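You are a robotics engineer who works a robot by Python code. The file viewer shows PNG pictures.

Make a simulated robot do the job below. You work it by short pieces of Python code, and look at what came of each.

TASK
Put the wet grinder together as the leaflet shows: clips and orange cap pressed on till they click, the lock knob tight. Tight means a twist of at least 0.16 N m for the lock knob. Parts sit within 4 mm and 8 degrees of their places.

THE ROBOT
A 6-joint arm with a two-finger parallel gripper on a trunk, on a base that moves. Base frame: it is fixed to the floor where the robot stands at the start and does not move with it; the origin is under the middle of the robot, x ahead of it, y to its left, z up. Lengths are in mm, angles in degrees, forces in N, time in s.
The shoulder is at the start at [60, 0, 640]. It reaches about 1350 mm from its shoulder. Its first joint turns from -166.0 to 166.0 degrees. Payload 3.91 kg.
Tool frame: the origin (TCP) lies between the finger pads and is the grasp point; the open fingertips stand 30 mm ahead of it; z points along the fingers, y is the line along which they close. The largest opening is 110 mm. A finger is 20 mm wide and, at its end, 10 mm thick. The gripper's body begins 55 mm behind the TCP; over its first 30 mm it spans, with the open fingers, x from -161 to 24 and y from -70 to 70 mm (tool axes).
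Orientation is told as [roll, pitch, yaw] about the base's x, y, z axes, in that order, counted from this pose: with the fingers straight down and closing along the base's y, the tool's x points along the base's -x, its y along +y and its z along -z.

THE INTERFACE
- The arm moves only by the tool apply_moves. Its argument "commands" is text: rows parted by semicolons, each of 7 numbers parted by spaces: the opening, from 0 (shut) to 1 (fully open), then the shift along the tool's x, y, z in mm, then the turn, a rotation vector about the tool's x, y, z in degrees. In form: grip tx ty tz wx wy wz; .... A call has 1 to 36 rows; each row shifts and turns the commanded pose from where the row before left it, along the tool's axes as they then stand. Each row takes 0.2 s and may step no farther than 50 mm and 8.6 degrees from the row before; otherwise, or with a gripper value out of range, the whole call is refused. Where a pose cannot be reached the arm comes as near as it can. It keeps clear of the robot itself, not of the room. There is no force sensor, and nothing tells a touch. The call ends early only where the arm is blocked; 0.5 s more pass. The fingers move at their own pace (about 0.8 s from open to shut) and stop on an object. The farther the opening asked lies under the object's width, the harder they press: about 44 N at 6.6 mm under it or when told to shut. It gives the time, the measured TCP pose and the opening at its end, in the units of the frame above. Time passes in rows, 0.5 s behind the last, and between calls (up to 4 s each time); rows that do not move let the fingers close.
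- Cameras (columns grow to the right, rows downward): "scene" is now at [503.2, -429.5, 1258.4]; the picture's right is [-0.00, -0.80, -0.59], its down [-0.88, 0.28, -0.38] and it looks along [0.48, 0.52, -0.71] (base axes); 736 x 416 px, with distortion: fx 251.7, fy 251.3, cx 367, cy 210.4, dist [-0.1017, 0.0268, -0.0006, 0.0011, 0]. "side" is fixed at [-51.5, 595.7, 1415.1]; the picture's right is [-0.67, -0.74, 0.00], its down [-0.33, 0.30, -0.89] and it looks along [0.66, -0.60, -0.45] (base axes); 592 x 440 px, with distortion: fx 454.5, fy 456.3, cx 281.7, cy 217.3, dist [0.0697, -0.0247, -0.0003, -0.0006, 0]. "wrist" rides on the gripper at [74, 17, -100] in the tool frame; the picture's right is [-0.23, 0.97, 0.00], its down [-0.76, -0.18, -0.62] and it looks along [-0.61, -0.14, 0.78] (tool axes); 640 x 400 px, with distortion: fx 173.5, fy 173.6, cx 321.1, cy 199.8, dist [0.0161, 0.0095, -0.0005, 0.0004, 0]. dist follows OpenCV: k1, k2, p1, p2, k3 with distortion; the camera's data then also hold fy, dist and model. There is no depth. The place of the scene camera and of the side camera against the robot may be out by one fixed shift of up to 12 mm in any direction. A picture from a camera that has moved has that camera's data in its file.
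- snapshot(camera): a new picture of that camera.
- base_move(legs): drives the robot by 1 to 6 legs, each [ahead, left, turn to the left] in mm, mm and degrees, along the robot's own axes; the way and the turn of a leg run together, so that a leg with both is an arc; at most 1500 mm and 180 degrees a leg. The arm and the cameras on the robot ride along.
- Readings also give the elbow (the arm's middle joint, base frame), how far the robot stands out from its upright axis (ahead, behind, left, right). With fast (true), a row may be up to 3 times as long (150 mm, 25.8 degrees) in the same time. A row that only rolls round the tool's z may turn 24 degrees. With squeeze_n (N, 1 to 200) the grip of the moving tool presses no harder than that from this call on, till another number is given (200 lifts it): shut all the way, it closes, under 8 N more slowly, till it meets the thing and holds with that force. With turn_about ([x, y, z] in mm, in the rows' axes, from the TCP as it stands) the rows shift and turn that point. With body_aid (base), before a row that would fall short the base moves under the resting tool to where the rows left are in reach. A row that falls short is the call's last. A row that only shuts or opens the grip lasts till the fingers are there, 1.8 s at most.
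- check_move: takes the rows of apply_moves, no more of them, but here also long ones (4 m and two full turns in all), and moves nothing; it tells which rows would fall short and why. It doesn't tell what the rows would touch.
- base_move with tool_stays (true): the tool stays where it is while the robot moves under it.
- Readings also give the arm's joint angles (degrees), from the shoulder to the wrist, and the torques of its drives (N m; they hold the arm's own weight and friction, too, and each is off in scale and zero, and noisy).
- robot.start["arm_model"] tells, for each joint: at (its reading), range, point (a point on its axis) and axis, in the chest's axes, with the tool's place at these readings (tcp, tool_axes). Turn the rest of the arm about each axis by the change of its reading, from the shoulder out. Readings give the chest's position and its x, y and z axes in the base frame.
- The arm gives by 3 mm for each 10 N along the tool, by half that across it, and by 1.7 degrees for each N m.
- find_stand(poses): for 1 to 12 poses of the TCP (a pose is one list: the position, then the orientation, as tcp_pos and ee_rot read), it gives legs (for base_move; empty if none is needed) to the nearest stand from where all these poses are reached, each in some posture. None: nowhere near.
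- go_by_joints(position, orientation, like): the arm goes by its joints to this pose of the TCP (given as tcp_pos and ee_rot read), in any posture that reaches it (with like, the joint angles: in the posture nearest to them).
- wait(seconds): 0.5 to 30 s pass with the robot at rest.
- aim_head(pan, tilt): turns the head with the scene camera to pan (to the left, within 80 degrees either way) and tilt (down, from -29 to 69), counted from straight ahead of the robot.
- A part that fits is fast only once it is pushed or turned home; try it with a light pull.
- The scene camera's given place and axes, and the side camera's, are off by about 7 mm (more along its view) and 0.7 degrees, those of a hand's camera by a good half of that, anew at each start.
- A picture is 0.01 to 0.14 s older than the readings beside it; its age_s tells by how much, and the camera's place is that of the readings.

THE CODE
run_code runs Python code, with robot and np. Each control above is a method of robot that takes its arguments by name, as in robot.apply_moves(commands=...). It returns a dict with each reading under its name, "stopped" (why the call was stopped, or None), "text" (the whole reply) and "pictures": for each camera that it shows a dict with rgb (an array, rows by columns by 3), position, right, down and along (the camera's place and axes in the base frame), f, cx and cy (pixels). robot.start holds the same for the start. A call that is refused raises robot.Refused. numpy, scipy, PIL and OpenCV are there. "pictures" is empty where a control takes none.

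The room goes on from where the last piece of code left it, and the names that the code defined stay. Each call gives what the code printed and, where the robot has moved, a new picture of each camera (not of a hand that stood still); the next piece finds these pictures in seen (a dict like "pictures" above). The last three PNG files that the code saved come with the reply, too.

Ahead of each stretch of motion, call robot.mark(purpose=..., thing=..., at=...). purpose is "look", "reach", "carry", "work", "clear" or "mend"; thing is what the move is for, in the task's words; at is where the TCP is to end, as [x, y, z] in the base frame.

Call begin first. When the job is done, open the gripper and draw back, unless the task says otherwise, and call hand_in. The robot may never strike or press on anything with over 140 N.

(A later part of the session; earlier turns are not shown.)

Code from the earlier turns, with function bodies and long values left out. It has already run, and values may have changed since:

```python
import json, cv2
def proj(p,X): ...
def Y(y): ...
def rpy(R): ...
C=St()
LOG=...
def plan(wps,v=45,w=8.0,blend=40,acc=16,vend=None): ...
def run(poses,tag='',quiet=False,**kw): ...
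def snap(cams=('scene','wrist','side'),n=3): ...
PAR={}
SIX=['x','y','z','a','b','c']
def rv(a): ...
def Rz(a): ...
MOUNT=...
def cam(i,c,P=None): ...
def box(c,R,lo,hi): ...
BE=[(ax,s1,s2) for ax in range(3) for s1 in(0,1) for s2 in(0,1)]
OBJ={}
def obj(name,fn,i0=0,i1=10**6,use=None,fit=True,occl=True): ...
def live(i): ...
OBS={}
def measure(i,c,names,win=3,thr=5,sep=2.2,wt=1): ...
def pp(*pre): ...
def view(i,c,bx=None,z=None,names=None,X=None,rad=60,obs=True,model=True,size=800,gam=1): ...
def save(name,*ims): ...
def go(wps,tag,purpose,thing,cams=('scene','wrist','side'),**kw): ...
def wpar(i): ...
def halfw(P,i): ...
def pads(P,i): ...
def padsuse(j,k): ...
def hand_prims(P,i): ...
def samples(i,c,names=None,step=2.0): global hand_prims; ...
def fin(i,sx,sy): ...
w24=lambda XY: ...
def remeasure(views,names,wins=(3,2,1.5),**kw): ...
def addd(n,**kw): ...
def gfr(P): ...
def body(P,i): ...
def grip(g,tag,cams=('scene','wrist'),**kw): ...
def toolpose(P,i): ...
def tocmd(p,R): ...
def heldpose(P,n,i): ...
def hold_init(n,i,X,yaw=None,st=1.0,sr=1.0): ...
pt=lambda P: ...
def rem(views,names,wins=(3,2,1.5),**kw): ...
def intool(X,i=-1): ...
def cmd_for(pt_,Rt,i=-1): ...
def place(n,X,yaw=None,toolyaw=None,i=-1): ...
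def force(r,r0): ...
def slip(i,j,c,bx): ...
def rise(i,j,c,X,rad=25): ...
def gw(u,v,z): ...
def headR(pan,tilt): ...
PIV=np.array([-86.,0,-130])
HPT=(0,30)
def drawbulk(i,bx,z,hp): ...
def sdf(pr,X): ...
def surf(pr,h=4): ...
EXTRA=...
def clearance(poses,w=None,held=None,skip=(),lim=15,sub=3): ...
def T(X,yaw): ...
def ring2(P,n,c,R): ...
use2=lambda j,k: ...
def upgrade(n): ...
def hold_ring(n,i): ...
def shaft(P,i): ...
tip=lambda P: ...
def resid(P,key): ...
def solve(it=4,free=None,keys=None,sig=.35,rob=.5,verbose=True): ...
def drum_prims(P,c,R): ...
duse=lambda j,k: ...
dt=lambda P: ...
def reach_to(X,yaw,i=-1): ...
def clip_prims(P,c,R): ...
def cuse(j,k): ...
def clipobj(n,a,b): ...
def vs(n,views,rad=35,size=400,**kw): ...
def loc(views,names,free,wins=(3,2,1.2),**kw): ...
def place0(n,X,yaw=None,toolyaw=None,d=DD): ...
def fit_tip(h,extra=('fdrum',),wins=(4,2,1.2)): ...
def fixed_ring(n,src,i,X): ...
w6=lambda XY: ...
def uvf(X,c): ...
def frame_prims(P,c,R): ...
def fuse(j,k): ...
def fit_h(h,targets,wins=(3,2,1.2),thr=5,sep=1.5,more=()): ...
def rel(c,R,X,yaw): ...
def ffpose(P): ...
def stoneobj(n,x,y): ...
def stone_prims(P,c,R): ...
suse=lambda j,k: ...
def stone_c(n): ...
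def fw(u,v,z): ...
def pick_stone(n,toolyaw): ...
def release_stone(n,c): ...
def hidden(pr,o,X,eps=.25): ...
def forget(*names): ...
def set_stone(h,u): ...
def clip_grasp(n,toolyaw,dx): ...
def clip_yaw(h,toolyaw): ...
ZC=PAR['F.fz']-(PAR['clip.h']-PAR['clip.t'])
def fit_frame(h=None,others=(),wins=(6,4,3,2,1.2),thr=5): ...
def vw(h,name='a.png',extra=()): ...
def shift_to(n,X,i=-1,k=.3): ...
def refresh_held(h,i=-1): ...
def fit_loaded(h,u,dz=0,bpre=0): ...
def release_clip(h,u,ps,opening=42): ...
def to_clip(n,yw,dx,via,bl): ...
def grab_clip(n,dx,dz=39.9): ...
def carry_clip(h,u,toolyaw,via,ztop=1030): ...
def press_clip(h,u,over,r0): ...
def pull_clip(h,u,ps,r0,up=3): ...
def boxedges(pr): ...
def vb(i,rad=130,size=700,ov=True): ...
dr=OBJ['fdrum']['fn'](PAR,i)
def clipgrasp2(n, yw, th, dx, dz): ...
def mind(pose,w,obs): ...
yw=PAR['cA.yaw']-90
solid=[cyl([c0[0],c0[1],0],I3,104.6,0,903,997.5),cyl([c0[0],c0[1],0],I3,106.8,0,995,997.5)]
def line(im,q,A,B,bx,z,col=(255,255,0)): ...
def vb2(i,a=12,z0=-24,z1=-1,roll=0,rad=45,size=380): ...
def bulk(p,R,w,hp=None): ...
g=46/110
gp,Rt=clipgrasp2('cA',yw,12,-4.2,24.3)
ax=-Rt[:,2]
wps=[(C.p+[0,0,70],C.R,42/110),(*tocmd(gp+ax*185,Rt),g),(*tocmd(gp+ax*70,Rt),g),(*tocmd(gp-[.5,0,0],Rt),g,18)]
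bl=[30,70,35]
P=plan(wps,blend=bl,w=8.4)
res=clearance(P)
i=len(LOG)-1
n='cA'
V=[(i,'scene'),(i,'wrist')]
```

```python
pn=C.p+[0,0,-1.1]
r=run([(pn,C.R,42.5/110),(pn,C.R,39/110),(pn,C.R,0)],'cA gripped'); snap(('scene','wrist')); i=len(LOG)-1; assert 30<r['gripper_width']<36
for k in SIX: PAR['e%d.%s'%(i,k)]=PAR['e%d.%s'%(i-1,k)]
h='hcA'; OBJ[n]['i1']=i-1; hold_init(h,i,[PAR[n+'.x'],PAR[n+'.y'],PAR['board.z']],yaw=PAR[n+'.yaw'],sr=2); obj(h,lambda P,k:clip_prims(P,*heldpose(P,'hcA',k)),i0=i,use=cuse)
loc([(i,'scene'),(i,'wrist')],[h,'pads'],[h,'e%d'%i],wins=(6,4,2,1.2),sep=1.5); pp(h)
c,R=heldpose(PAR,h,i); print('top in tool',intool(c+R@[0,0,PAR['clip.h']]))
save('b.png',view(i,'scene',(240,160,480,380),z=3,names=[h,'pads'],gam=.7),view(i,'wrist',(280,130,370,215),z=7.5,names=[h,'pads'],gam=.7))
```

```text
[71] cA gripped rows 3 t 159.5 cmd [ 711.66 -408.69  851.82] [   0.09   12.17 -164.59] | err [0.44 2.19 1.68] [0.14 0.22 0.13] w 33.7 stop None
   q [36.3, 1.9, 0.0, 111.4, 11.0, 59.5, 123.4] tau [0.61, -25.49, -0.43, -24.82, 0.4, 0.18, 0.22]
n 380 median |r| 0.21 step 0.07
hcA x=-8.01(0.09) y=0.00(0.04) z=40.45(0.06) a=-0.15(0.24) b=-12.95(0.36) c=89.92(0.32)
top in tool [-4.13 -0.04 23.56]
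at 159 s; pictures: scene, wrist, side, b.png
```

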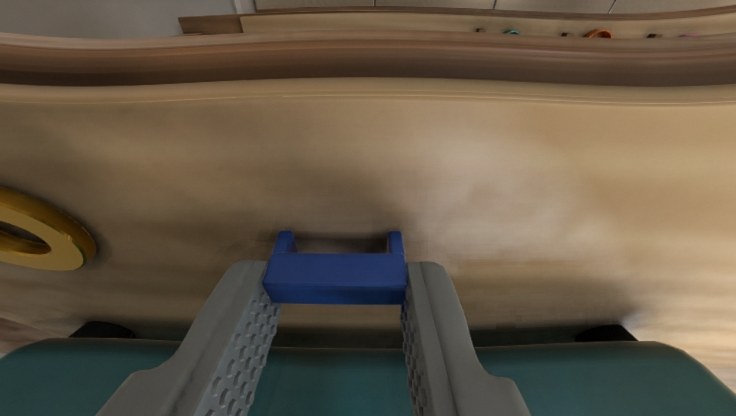

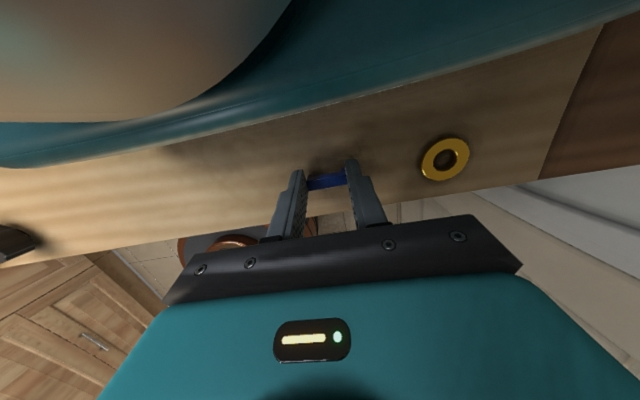

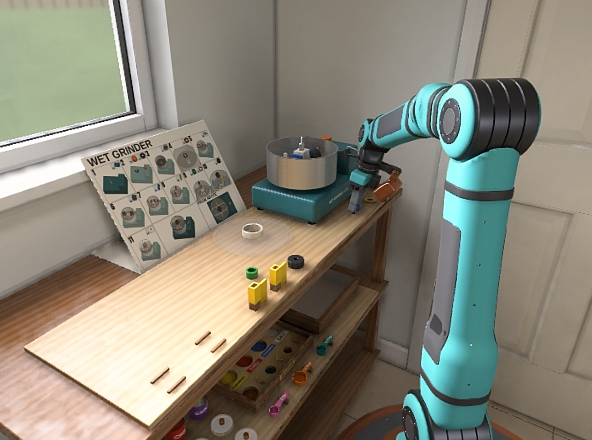

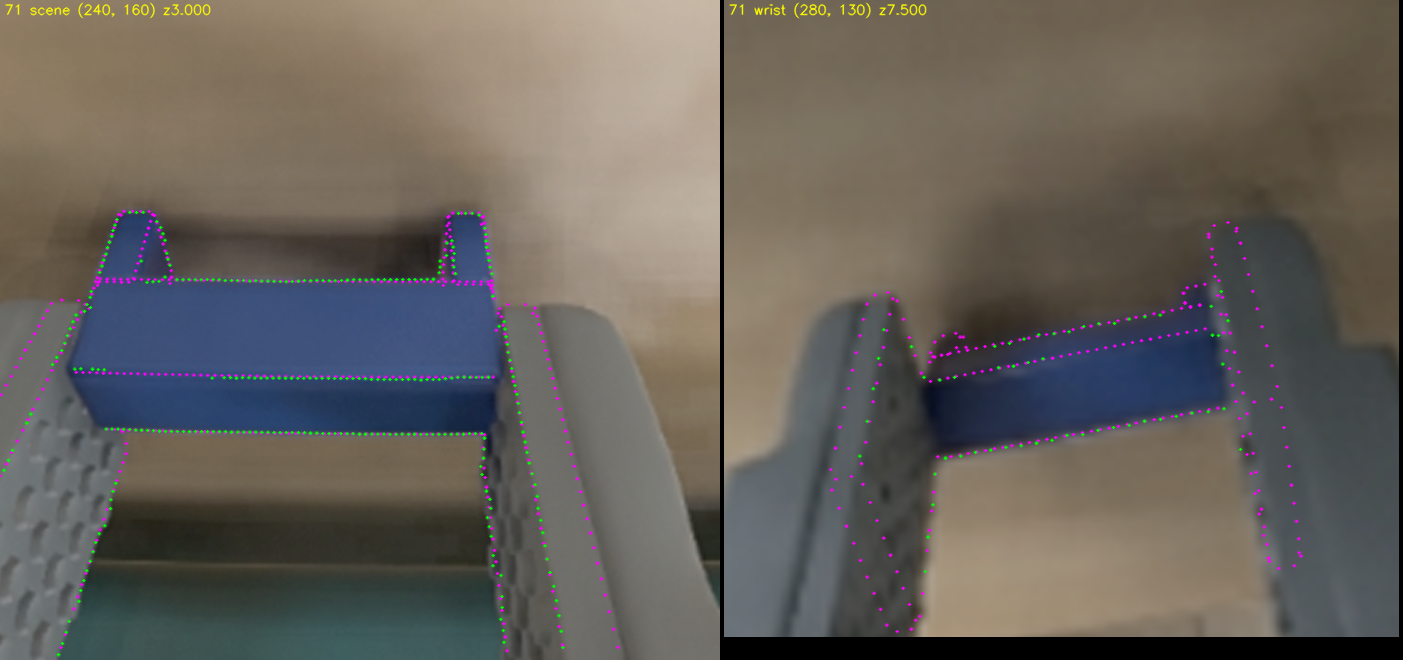

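```python
ax=-C.R[:,2]
via=[(C.p+ax*70+[0,0,0],C.R,0),(C.p+ax*205+[10,0,15],C.R,0)]
y=clip_yaw(h,-75); tg=fw(86,0,ZC)
wps=via+[(*place0(h,[tg[0],tg[1],1030],yaw=y),0),(*place0(h,tg+[0,0,14],yaw=y),0,20)]
print(rpy(wps[-1][1]),wps[-1][0])
res=clearance(plan(wps,blend=[70,70,22],w=8.4),w=34,held=h)
assert all(v[0]>2 for k,v in res.items() if k[1]!='board')
r=carry_clip(h,86,-75,via,ztop=1030)
```

```text
[  0.02  12.85 -72.16] [ 889.72 -404.92 1019.85]
clearance (19 rows): held-board 2.5@0; held-ffr 6.0@18; held-fs1 6.1@18; finger-fdrum 6.2@18; wcam-fdrum 7.0@0; held-fdrum 10.4@17; finger-board 12.4@0
clearance (19 rows): held-board 2.5@0; held-ffr 6.0@18; held-fs1 6.1@18; finger-fdrum 6.2@18; wcam-fdrum 7.0@0; held-fdrum 10.4@17; finger-board 12.4@0
[72] clip over fork rows 19 t 163.7 cmd [ 889.72 -404.92 1019.85] [  0.02  12.85 -72.16] | err [0.78 0.82 0.35] [ 0.14  0.37 -0.17] w 33.7 stop None
   q [28.1, 20.5, 0.0, 69.5, 9.1, 99.1, 45.0] tau [1.34, -44.37, -0.35, -24.23, 0.51, 0.38, 0.1]
n 2064 median |r| 0.24 step 0.01
e72 x=0.36(0.12) y=-0.39(0.05) z=0.24(0.03) a=0.19(0.03) b=-0.02(0.02) c=-0.24(0.09) w=-0.02(0.02)
ffr x=863.72(0.05) y=-321.66(0.05) z=934.80(0.05) yaw=-72.39(0.09) a=0.11(0.06) b=0.20(0.06)
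hcA x=-8.09(0.06) y=-0.02(0.04) z=40.38(0.04) a=0.04(0.19) b=-13.44(0.21) c=89.85(0.27)
held - target (u,v,z) [ 0.17 -0.5  14.16] tilt [0.11 0.31] yaw -0.16
at 164 s; pictures: scene, wrist, side, a.png
```

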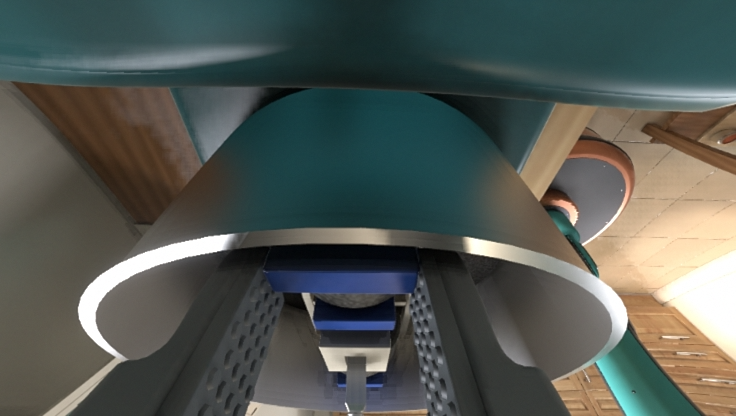

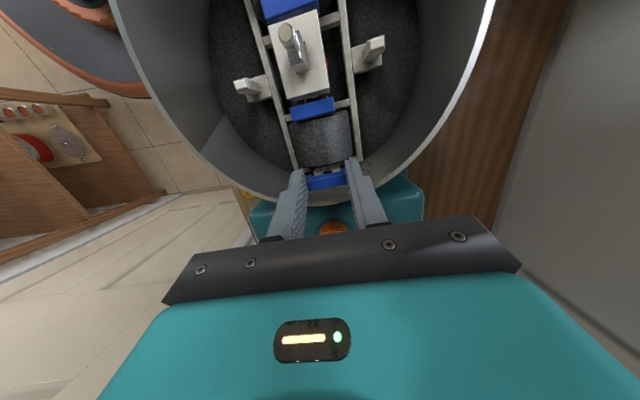

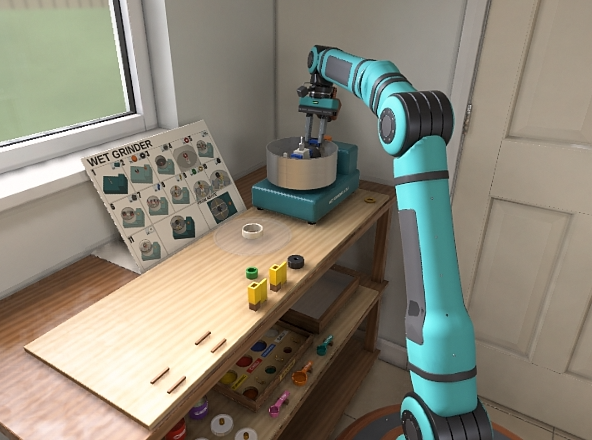

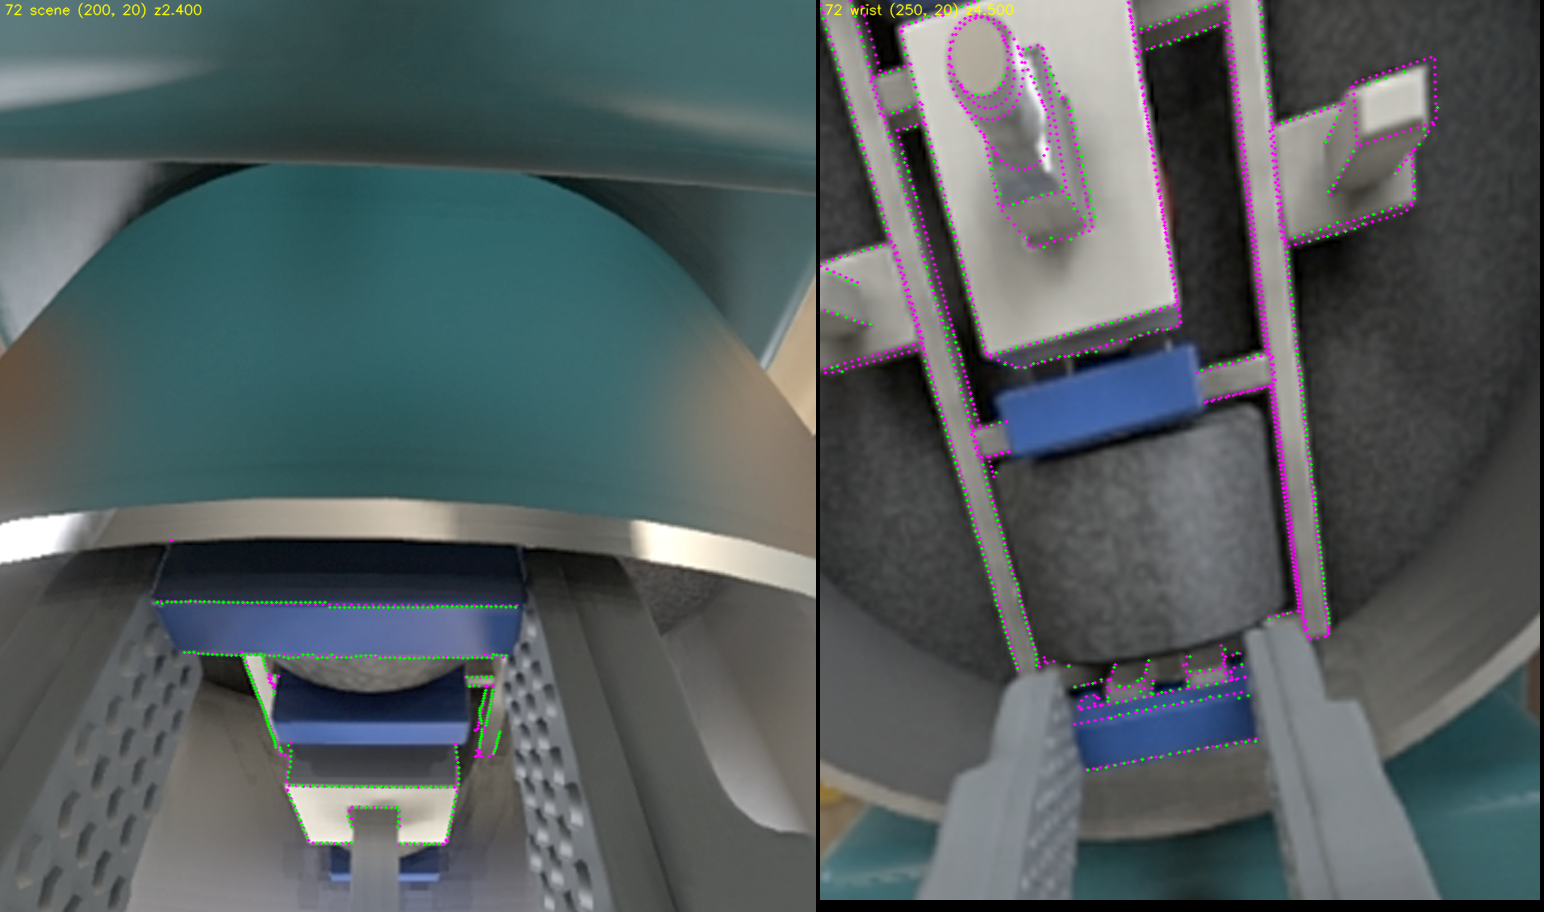

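```python
q=cam(-1,'scene'); print('scene cam in frame',ffpose(PAR)[1].T@(q['position']-fw(0,0,0)),q['position'])
res=clearance([(C.p-[0,0,16.5],C.R,0)],w=34,lim=40,skip=('board',))
assert all(v[0]>8 for k,v in res.items() if k[0]=='head')
u=86; r0=r; ps=press_clip(h,u,10.5,r0)
```

```text
scene cam in frame [137.18  -5.6   91.97] [ 899.81 -454.46 1026.29]
clearance (1 rows): finger-hcA -0.5@0; finger-fdrum 1.2@0; finger-fs1 1.4@0; finger-ffr 4.0@0; head-fcap 21.4@0; finger-body 29.8@0; finger-fcC 36.0@0; head-body 37.8@0
[73] clip on fork rows 4 t 164.9 cmd [ 889.66 -404.73 1008.83] [  0.02  12.85 -72.16] | err [1.54 1.83 1.57] [ 0.17  0.28 -0.19] w 33.7 stop None
   q [28.1, 20.4, 0.0, 70.8, 9.1, 98.0, 44.8] tau [2.05, -45.19, -0.05, -25.09, 0.56, 0.33, 0.12]
   force up: elbow -1.6 N, shoulder -1.1 N
n 1593 median |r| 0.20 step 0.00
e73 x=0.51(0.12) y=-0.48(0.04) z=0.45(0.02) a=0.18(0.02) b=-0.02(0.02) c=-0.19(0.09) w=-0.02(0.02)
ffr x=863.67(0.04) y=-321.73(0.05) z=934.85(0.05) yaw=-72.25(0.09) a=0.11(0.05) b=0.13(0.05)
clip - seat [0.41 0.12 3.19]
[74] clip pressed rows 4 t 166.0 cmd [ 889.59 -404.51  995.77] [  0.02  12.85 -72.16] | err [1.31 2.11 8.93] [ 0.39  0.25 -0.21] w 33.7 stop None
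   q [28.1, 20.5, 0.0, 71.5, 9.3, 97.4, 44.8] tau [0.49, -34.15, 0.87, -17.52, 0.05, -0.51, 0.01]
   force up: elbow 12.9 N, shoulder 13.3 N
n 1504 median |r| 0.23 step 0.00
e74 x=-0.05(0.14) y=-0.06(0.05) z=7.44(0.02) a=0.35(0.02) b=0.02(0.01) c=-0.23(0.10) w=-0.02(0.02)
ffr x=863.03(0.04) y=-319.81(0.05) z=935.16(0.05) yaw=-72.42(0.11) a=0.00(0.05) b=2.66(0.05)
clip - seat in the frame (u,v,z) [ 0.25 -0.1   0.66]
at 166 s; pictures: scene, wrist, side, b.png, a.png
```

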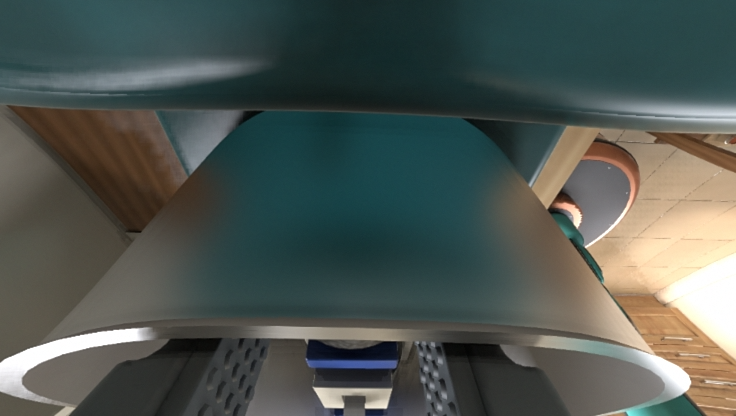

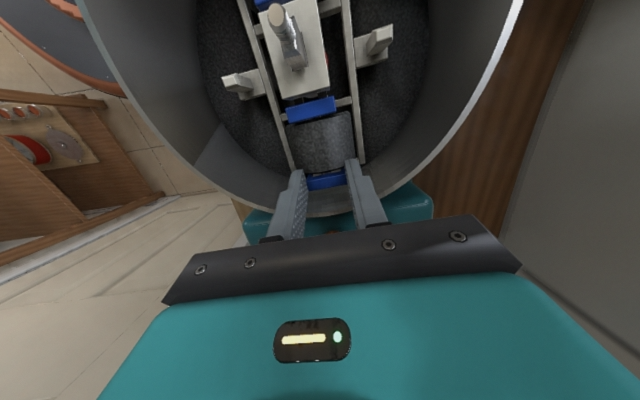

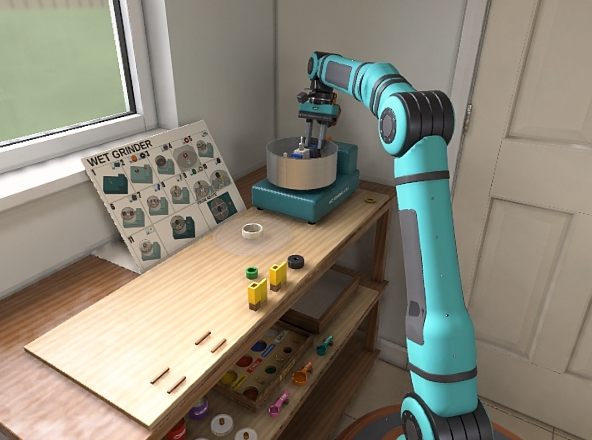

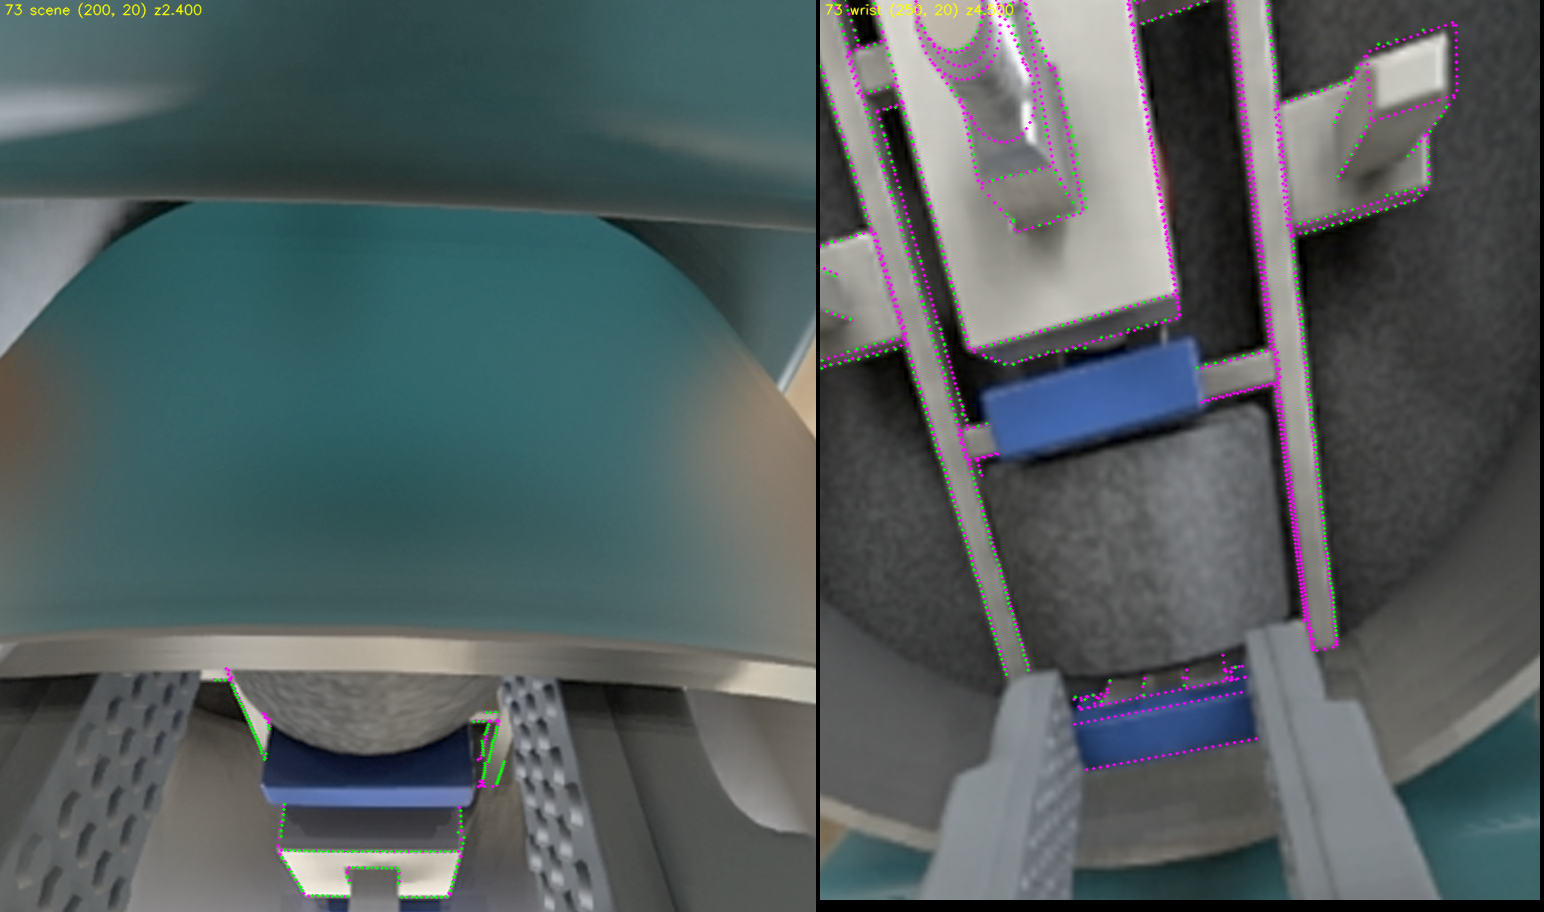

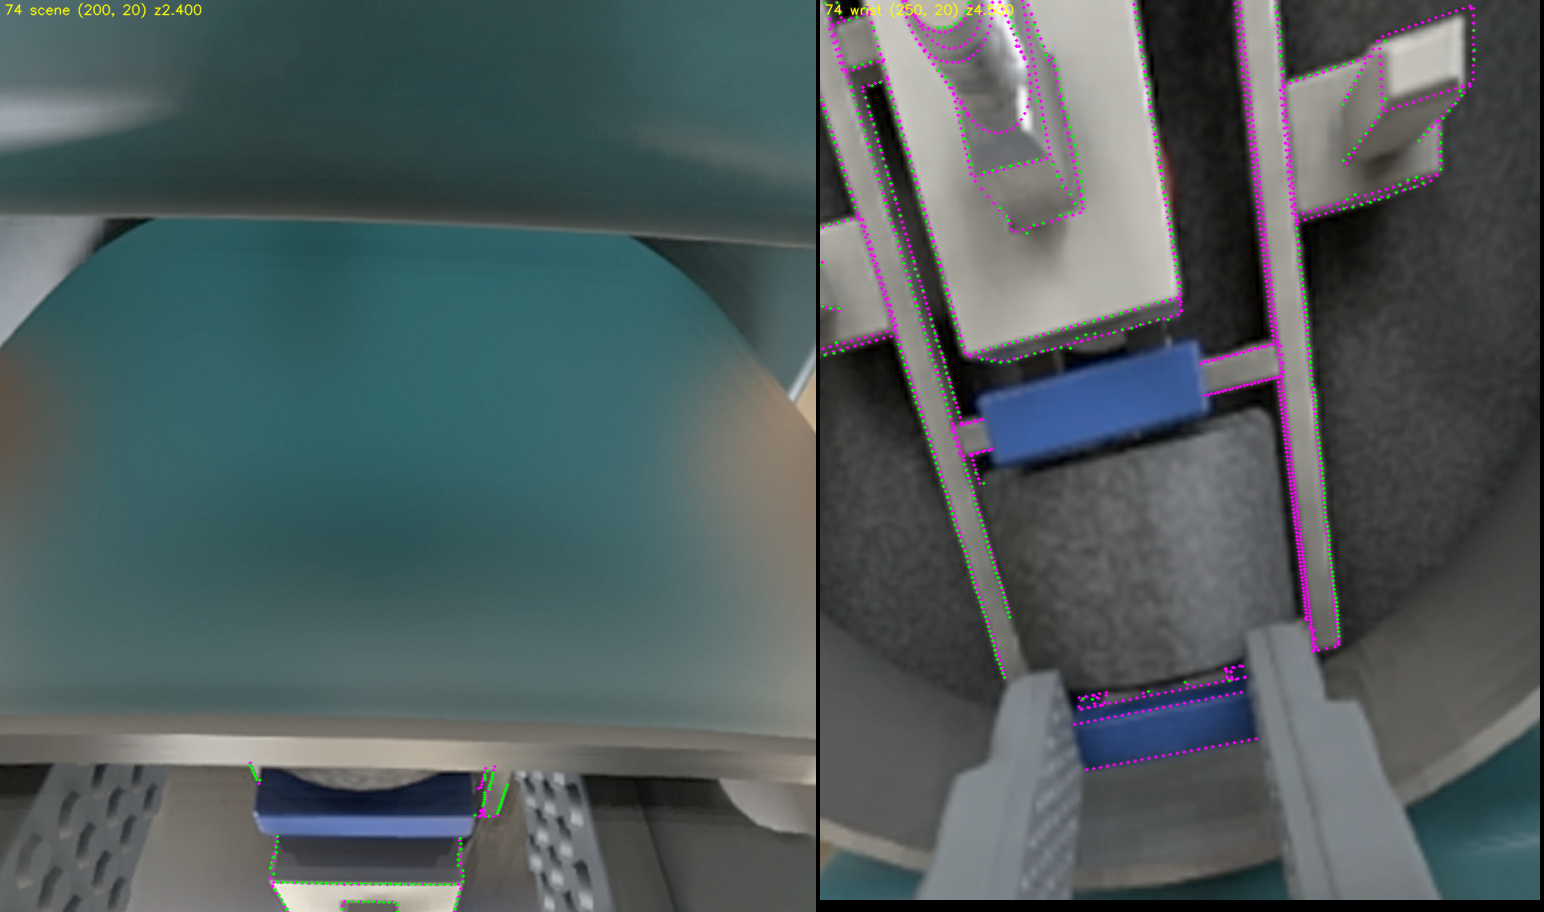

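```python
pull_clip(h,u,ps,r0)
```

```text
[75] clip pull rows 4 t 167.1 cmd [ 889.59 -404.51 1009.27] [  0.02  12.85 -72.16] | err [1.11 0.81 1.43] [-0.15  0.28  0.03] w 33.7 stop None
   q [28.0, 20.4, 0.0, 70.8, 8.8, 97.9, 44.7] tau [0.78, -45.2, -0.04, -26.9, 0.81, 0.14, 0.26]
   force up: elbow -5.1 N, shoulder -1.1 N
n 1580 median |r| 0.20 step 0.00
e75 x=0.68(0.14) y=-0.00(0.05) z=-0.04(0.02) a=-0.16(0.02) b=-0.02(0.02) c=-0.11(0.10) w=-0.01(0.02)
ffr x=863.57(0.04) y=-321.54(0.05) z=937.53(0.04) yaw=-71.98(0.11) a=0.09(0.05) b=0.37(0.05)
clip - seat in the frame (u,v,z) [ 0.11 -0.04  0.82]
at 167 s; pictures: scene, wrist, side, a.png
```

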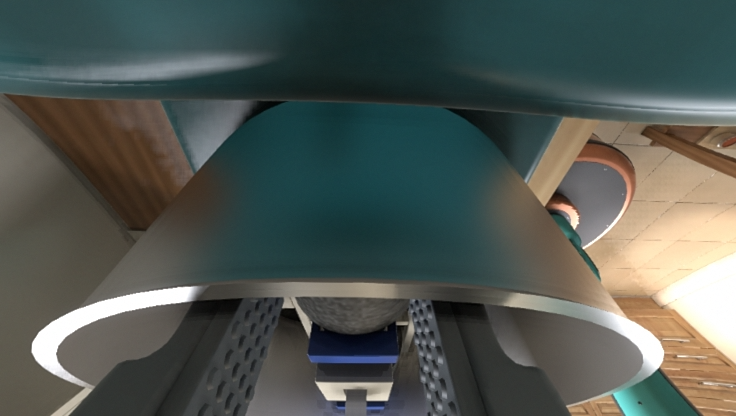

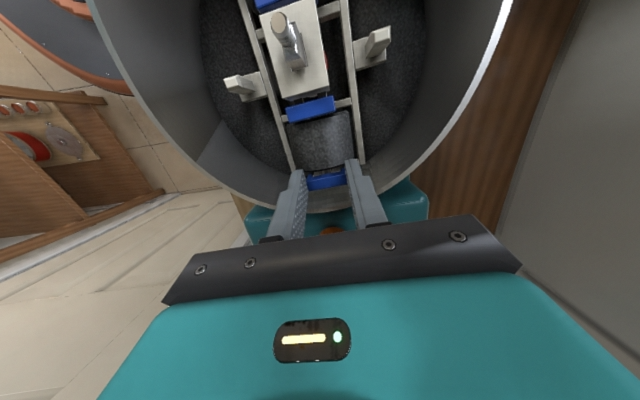

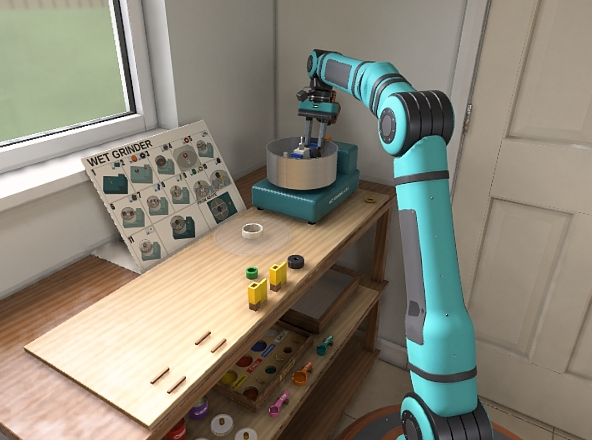

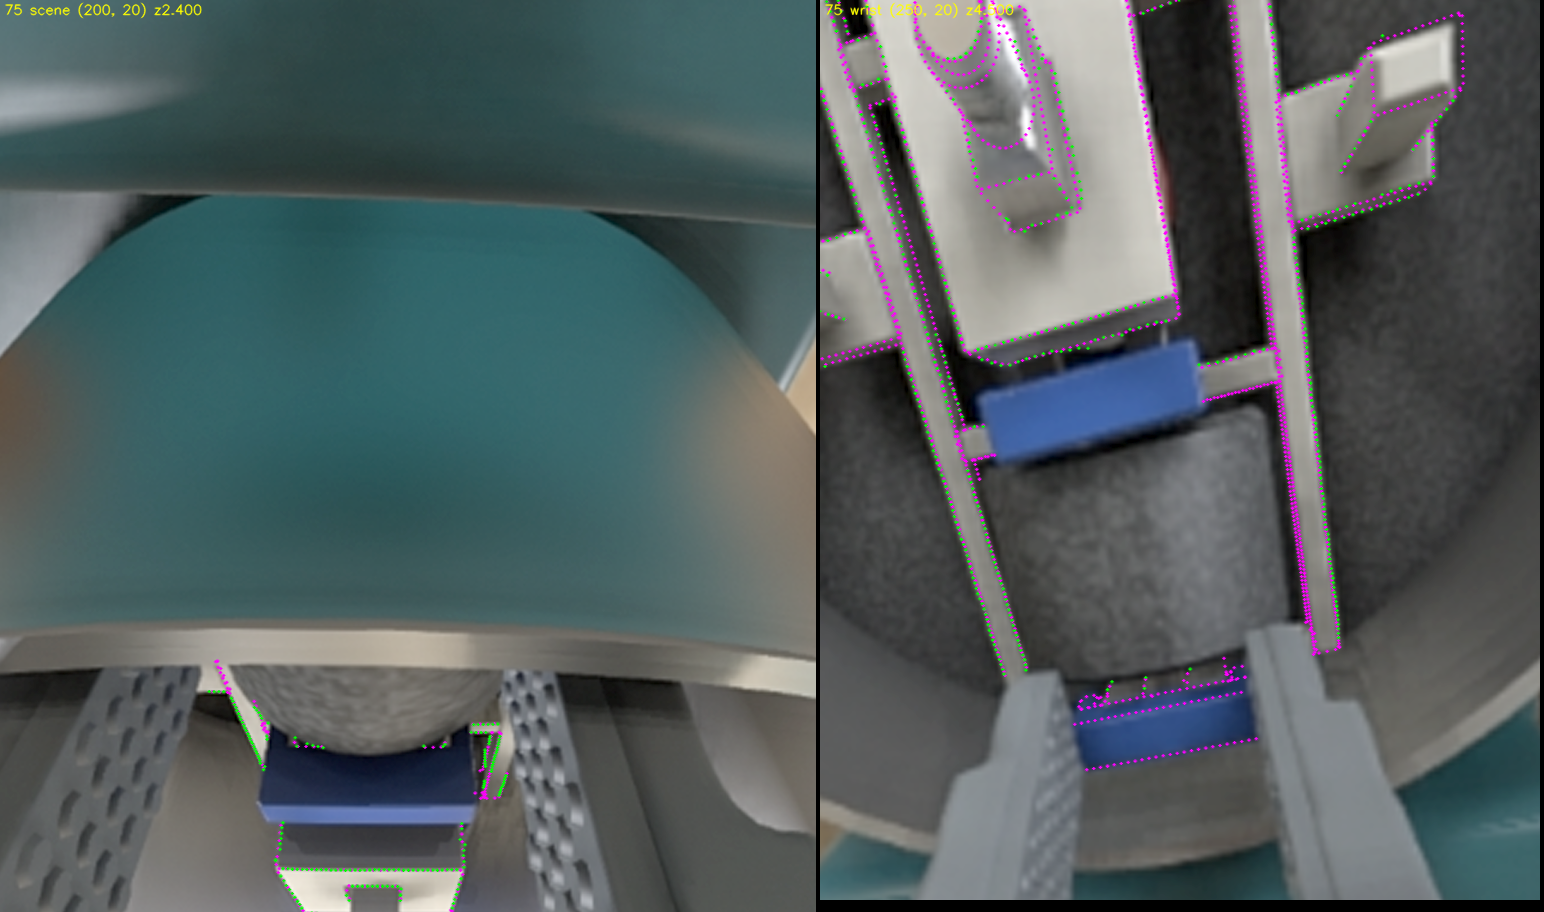

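```python
release_clip(h,u,ps,opening=40)
X=[568,75,850]
save('a.png',view(3,'scene',X=X,rad=75,model=False,size=760),view(30,'scene',X=X,rad=75,model=False,size=760))
save('b.png',view(49,'wrist',X=X,rad=80,model=False,size=760),view(63,'wrist',X=X,rad=80,model=False,size=760))
save('c.png',view(63,'scene',X=X,rad=75,model=False,size=760),view(69,'side',X=X,rad=75,model=False,size=760))
for i in range(len(LOG)):
    for c in LOG[i]['pics']:
        q=cam(i,c)
        for nm,X in(('A',[578,37,850]),('B',[557,114,850])):
            d=(np.array(X)-q['position'])@q['along']; uv=proj(q,X)[0]; H,W=q['rgb'].shape[:2]; dist=np.linalg.norm(np.array(X)-q['position'])
            if c!='side' and d>.35*dist and 0<uv[0]<W and 0<uv[1]<H and dist<450: print(i,c,nm,uv.round(0),round(dist),end=' | ')
```

```text
[76] clip released rows 2 t 167.8 cmd [ 889.59 -404.51 1006.57] [  0.02  12.85 -72.16] | err [1.71 2.01 2.63] [-0.15  0.28  0.23] w 39.9 stop None
   q [28.0, 20.4, 0.0, 71.0, 8.8, 97.8, 44.7] tau [1.35, -44.91, 0.02, -25.17, 0.67, 0.49, 0.26]
n 1615 median |r| 0.21 step 0.00
e76 x=0.81(0.12) y=-0.35(0.04) z=1.11(0.02) a=-0.11(0.02) b=0.04(0.02) c=0.07(0.09) w=-0.12(0.02)
ffr x=863.25(0.04) y=-321.50(0.05) z=934.86(0.05) yaw=-71.61(0.09) a=0.14(0.05) b=0.18(0.05)
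3 scene A [285. 374.] 224 | 18 wrist A [267. 281.] 415 | 18 wrist B [249. 260.] 357 | 20 wrist A [261. 306.] 398 | 20 wrist B [239. 287.] 336 | 30 wrist A [178. 212.] 325 | 30 wrist B [124. 161.] 305 | 32 wrist A [143. 242.] 296 | 32 wrist B [ 59. 185.] 274 | 37 wrist A [339. 261.] 335 | 37 wrist B [333. 232.] 271 | 39 wrist A [348. 297.] 306 | 39 wrist B [339. 270.] 235 | 49 wrist B [486. 156.] 149 | 50 wrist B [482. 157.] 150 | 56 wrist A [368. 306.] 303 | 56 wrist B [371. 325.] 379 | 57 wrist A [367. 305.] 303 | 57 wrist B [370. 324.] 379 | 63 wrist A [575. 104.] 161 | 64 wrist A [572. 105.] 161 |
at 168 s; pictures: scene, wrist, side, a.png, b.png, c.png
```

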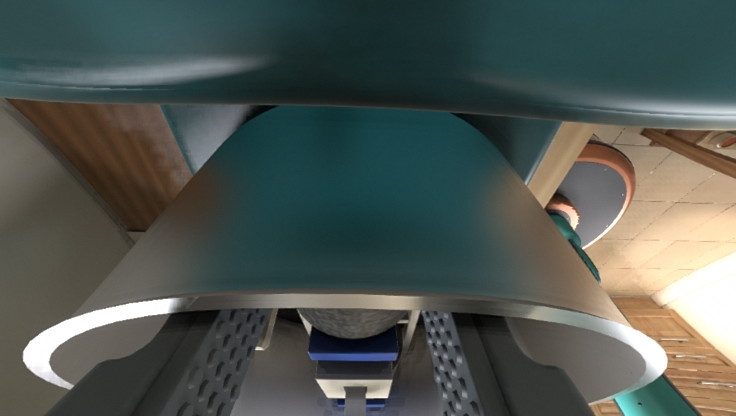

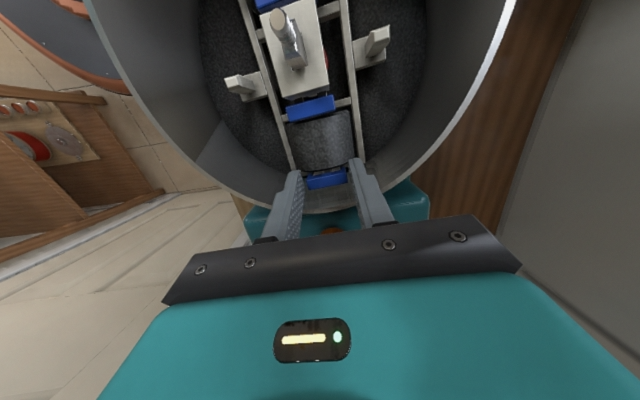

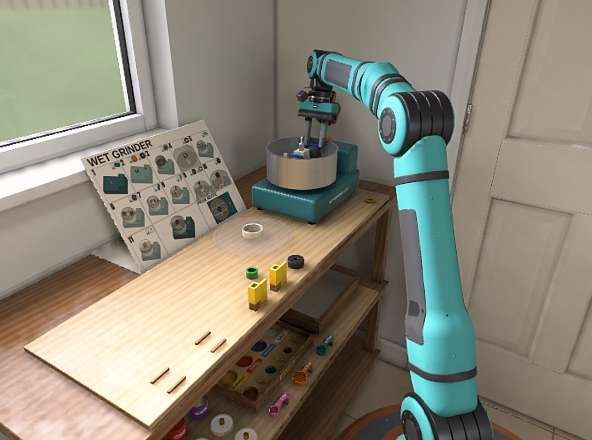

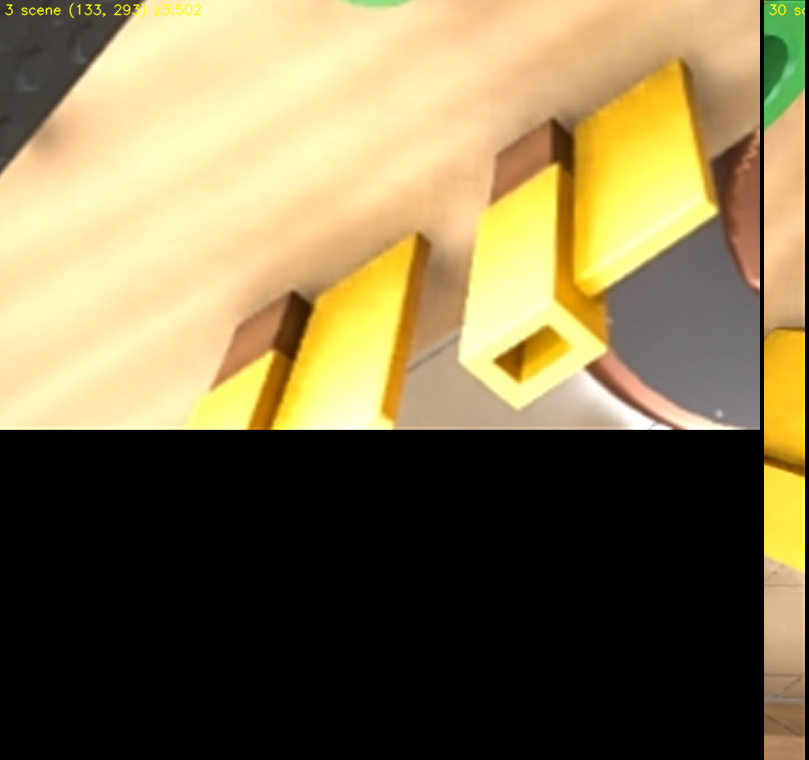

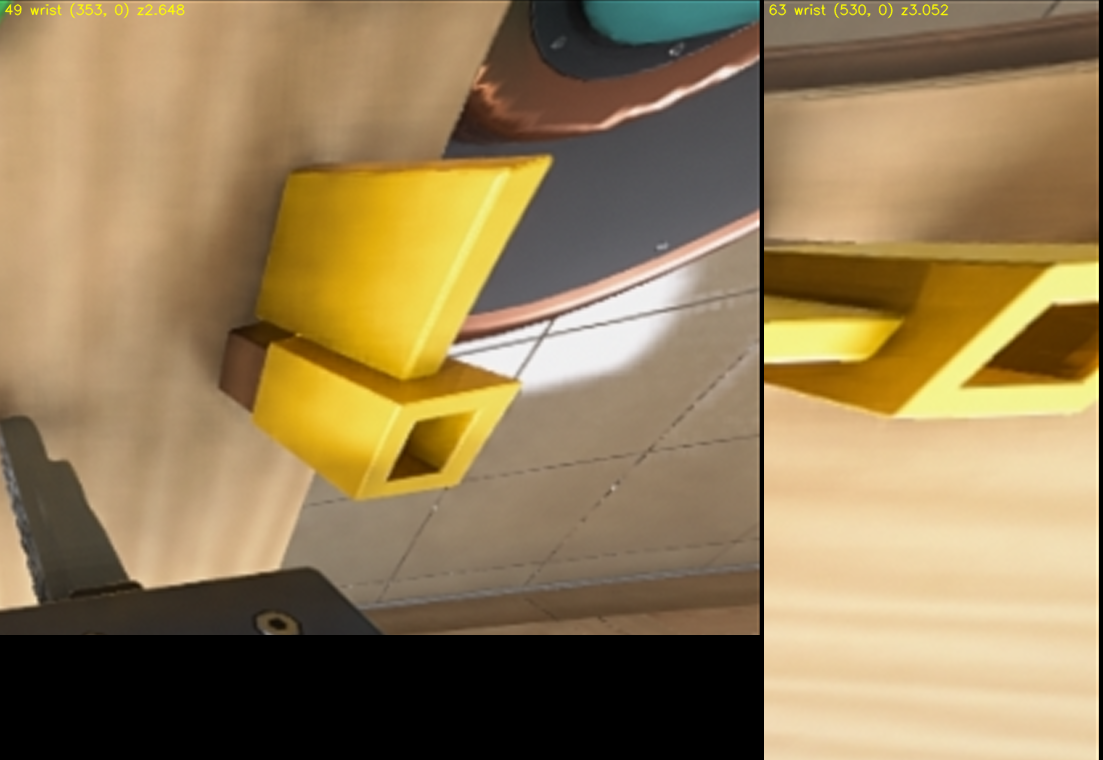

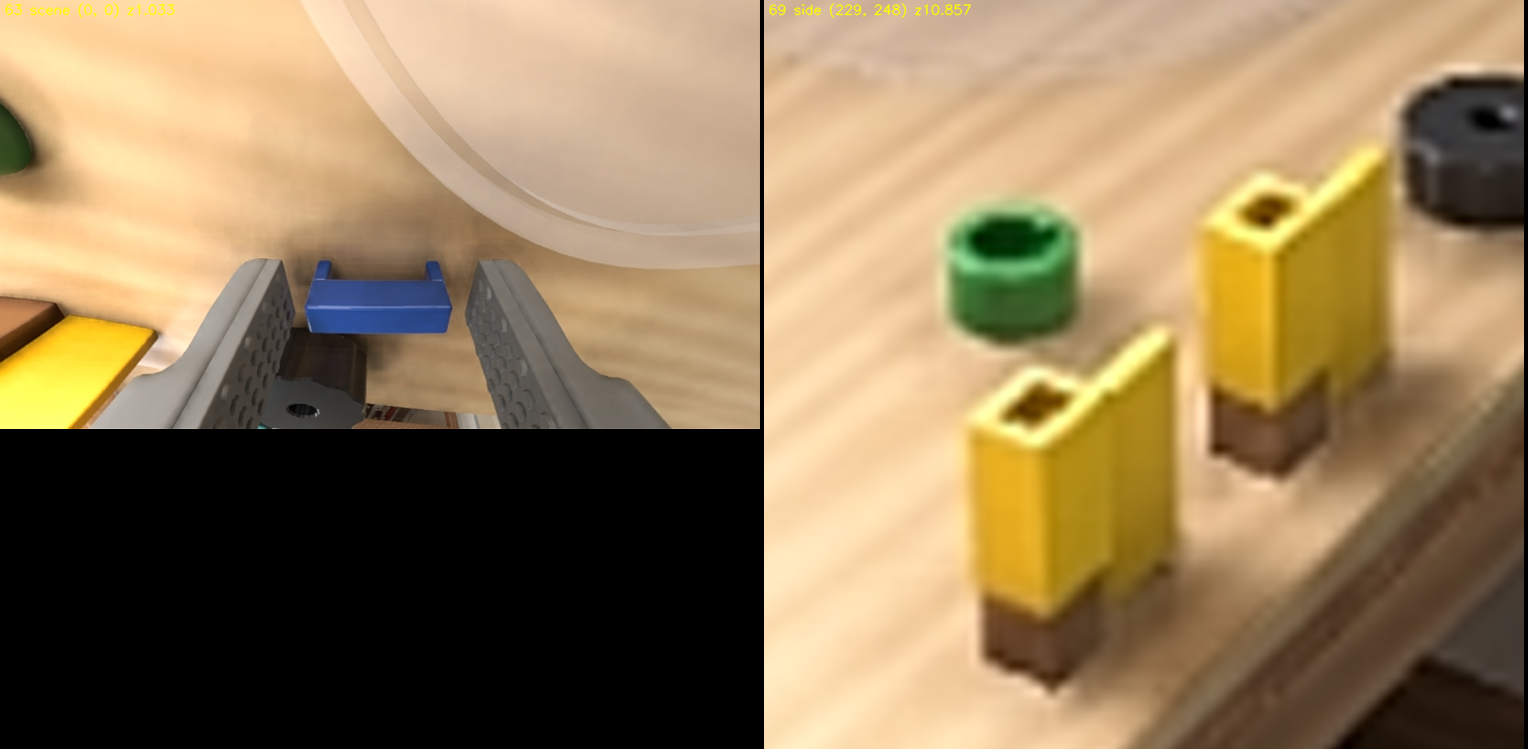

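```python
print(BE); pp('F')
def scr_prims(P,c,R):
    f=lambda k:P['S.'+k]
    return [box(c,R,[-f('a'),-f('b'),0],[f('a'),f('b'),f('H')]),
            box(c,R,[-f('ha'),-f('hb'),f('H')-5],[f('ha'),f('hb'),f('H')]),
            box(c,R,[f('a')-.3,-f('t'),f('z0')],[f('L'),f('t'),f('z1')])]
addd('S',a=(10,2),b=(8,2),H=(42,4),ha=(6.5,1.5),hb=(4.3,1.5),t=(2.5,1.5),L=(42,5),z0=(-14,4),z1=(32,5),zb=(15,3),sa=(9,2),sb=(7,2))
addd('sA',x=(578,4),y=(37,4),yaw=(-74.7,3)); addd('sB',x=(557,4),y=(114,4),yaw=(-74.7,3))
def spose(P,n): return np.array([P[n+'.x'],P[n+'.y'],P['board.z']+P['S.zb']]),Rz(P[n+'.yaw'])
def stand_prims(P,n):
    c,R=spose(P,n); return [box(c,R,[-P['S.sa'],-P['S.sb'],-P['S.zb']],[P['S.sa'],P['S.sb'],0])]
def suse(j,k):
    ax,s1,s2=BE[k]
    if j==1: return ax!=2 and s2==1
    return True
obj('sA',lambda P,k:scr_prims(P,*spose(P,'sA')),use=suse); obj('sB',lambda P,k:scr_prims(P,*spose(P,'sB')),use=suse)
obj('stA',lambda P,k:stand_prims(P,'sA')); obj('stB',lambda P,k:stand_prims(P,'sB'))
NS=['sA','sB','stA','stB']
def vscr():
    save('a.png',view(3,'scene',(170,300,360,416),z=6,names=NS))
    save('b.png',view(49,'wrist',(420,45,575,200),z=5,names=NS),view(30,'wrist',(90,100,220,250),z=5,names=NS))
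    save('c.png',view(63,'wrist',(490,60,640,150),z=5,names=NS),view(69,'side',X=[568,75,850],rad=65,size=760,names=NS))
vscr()
```

```text
[(0, 0, 0), (0, 0, 1), (0, 1, 0), (0, 1, 1), (1, 0, 0), (1, 0, 1), (1, 1, 0), (1, 1, 1), (2, 0, 0), (2, 0, 1), (2, 1, 0), (2, 1, 1)]
F L=88.77(0.05) vo=38.79(0.02) rw=5.59(0.01) rh=7.47(0.03) uo=85.96(0.05) ui=29.99(0.02) ft=2.86(0.01) f0=4.70(0.01) f1=12.86(0.01) fz=37.75(0.04) ha=19.81(0.02) hb=15.90(0.01) h0=25.90(0.08) h1=53.67(0.04) sa=7.75(0.02) sb=5.03(0.01) ta=8.80(0.01) tv=63.73(0.04) pv=54.08(0.03) pa=3.83(0.01) pb=6.09(0.02) pz=36.66(0.05)
at 168 s; pictures: a.png, b.png, c.png
```

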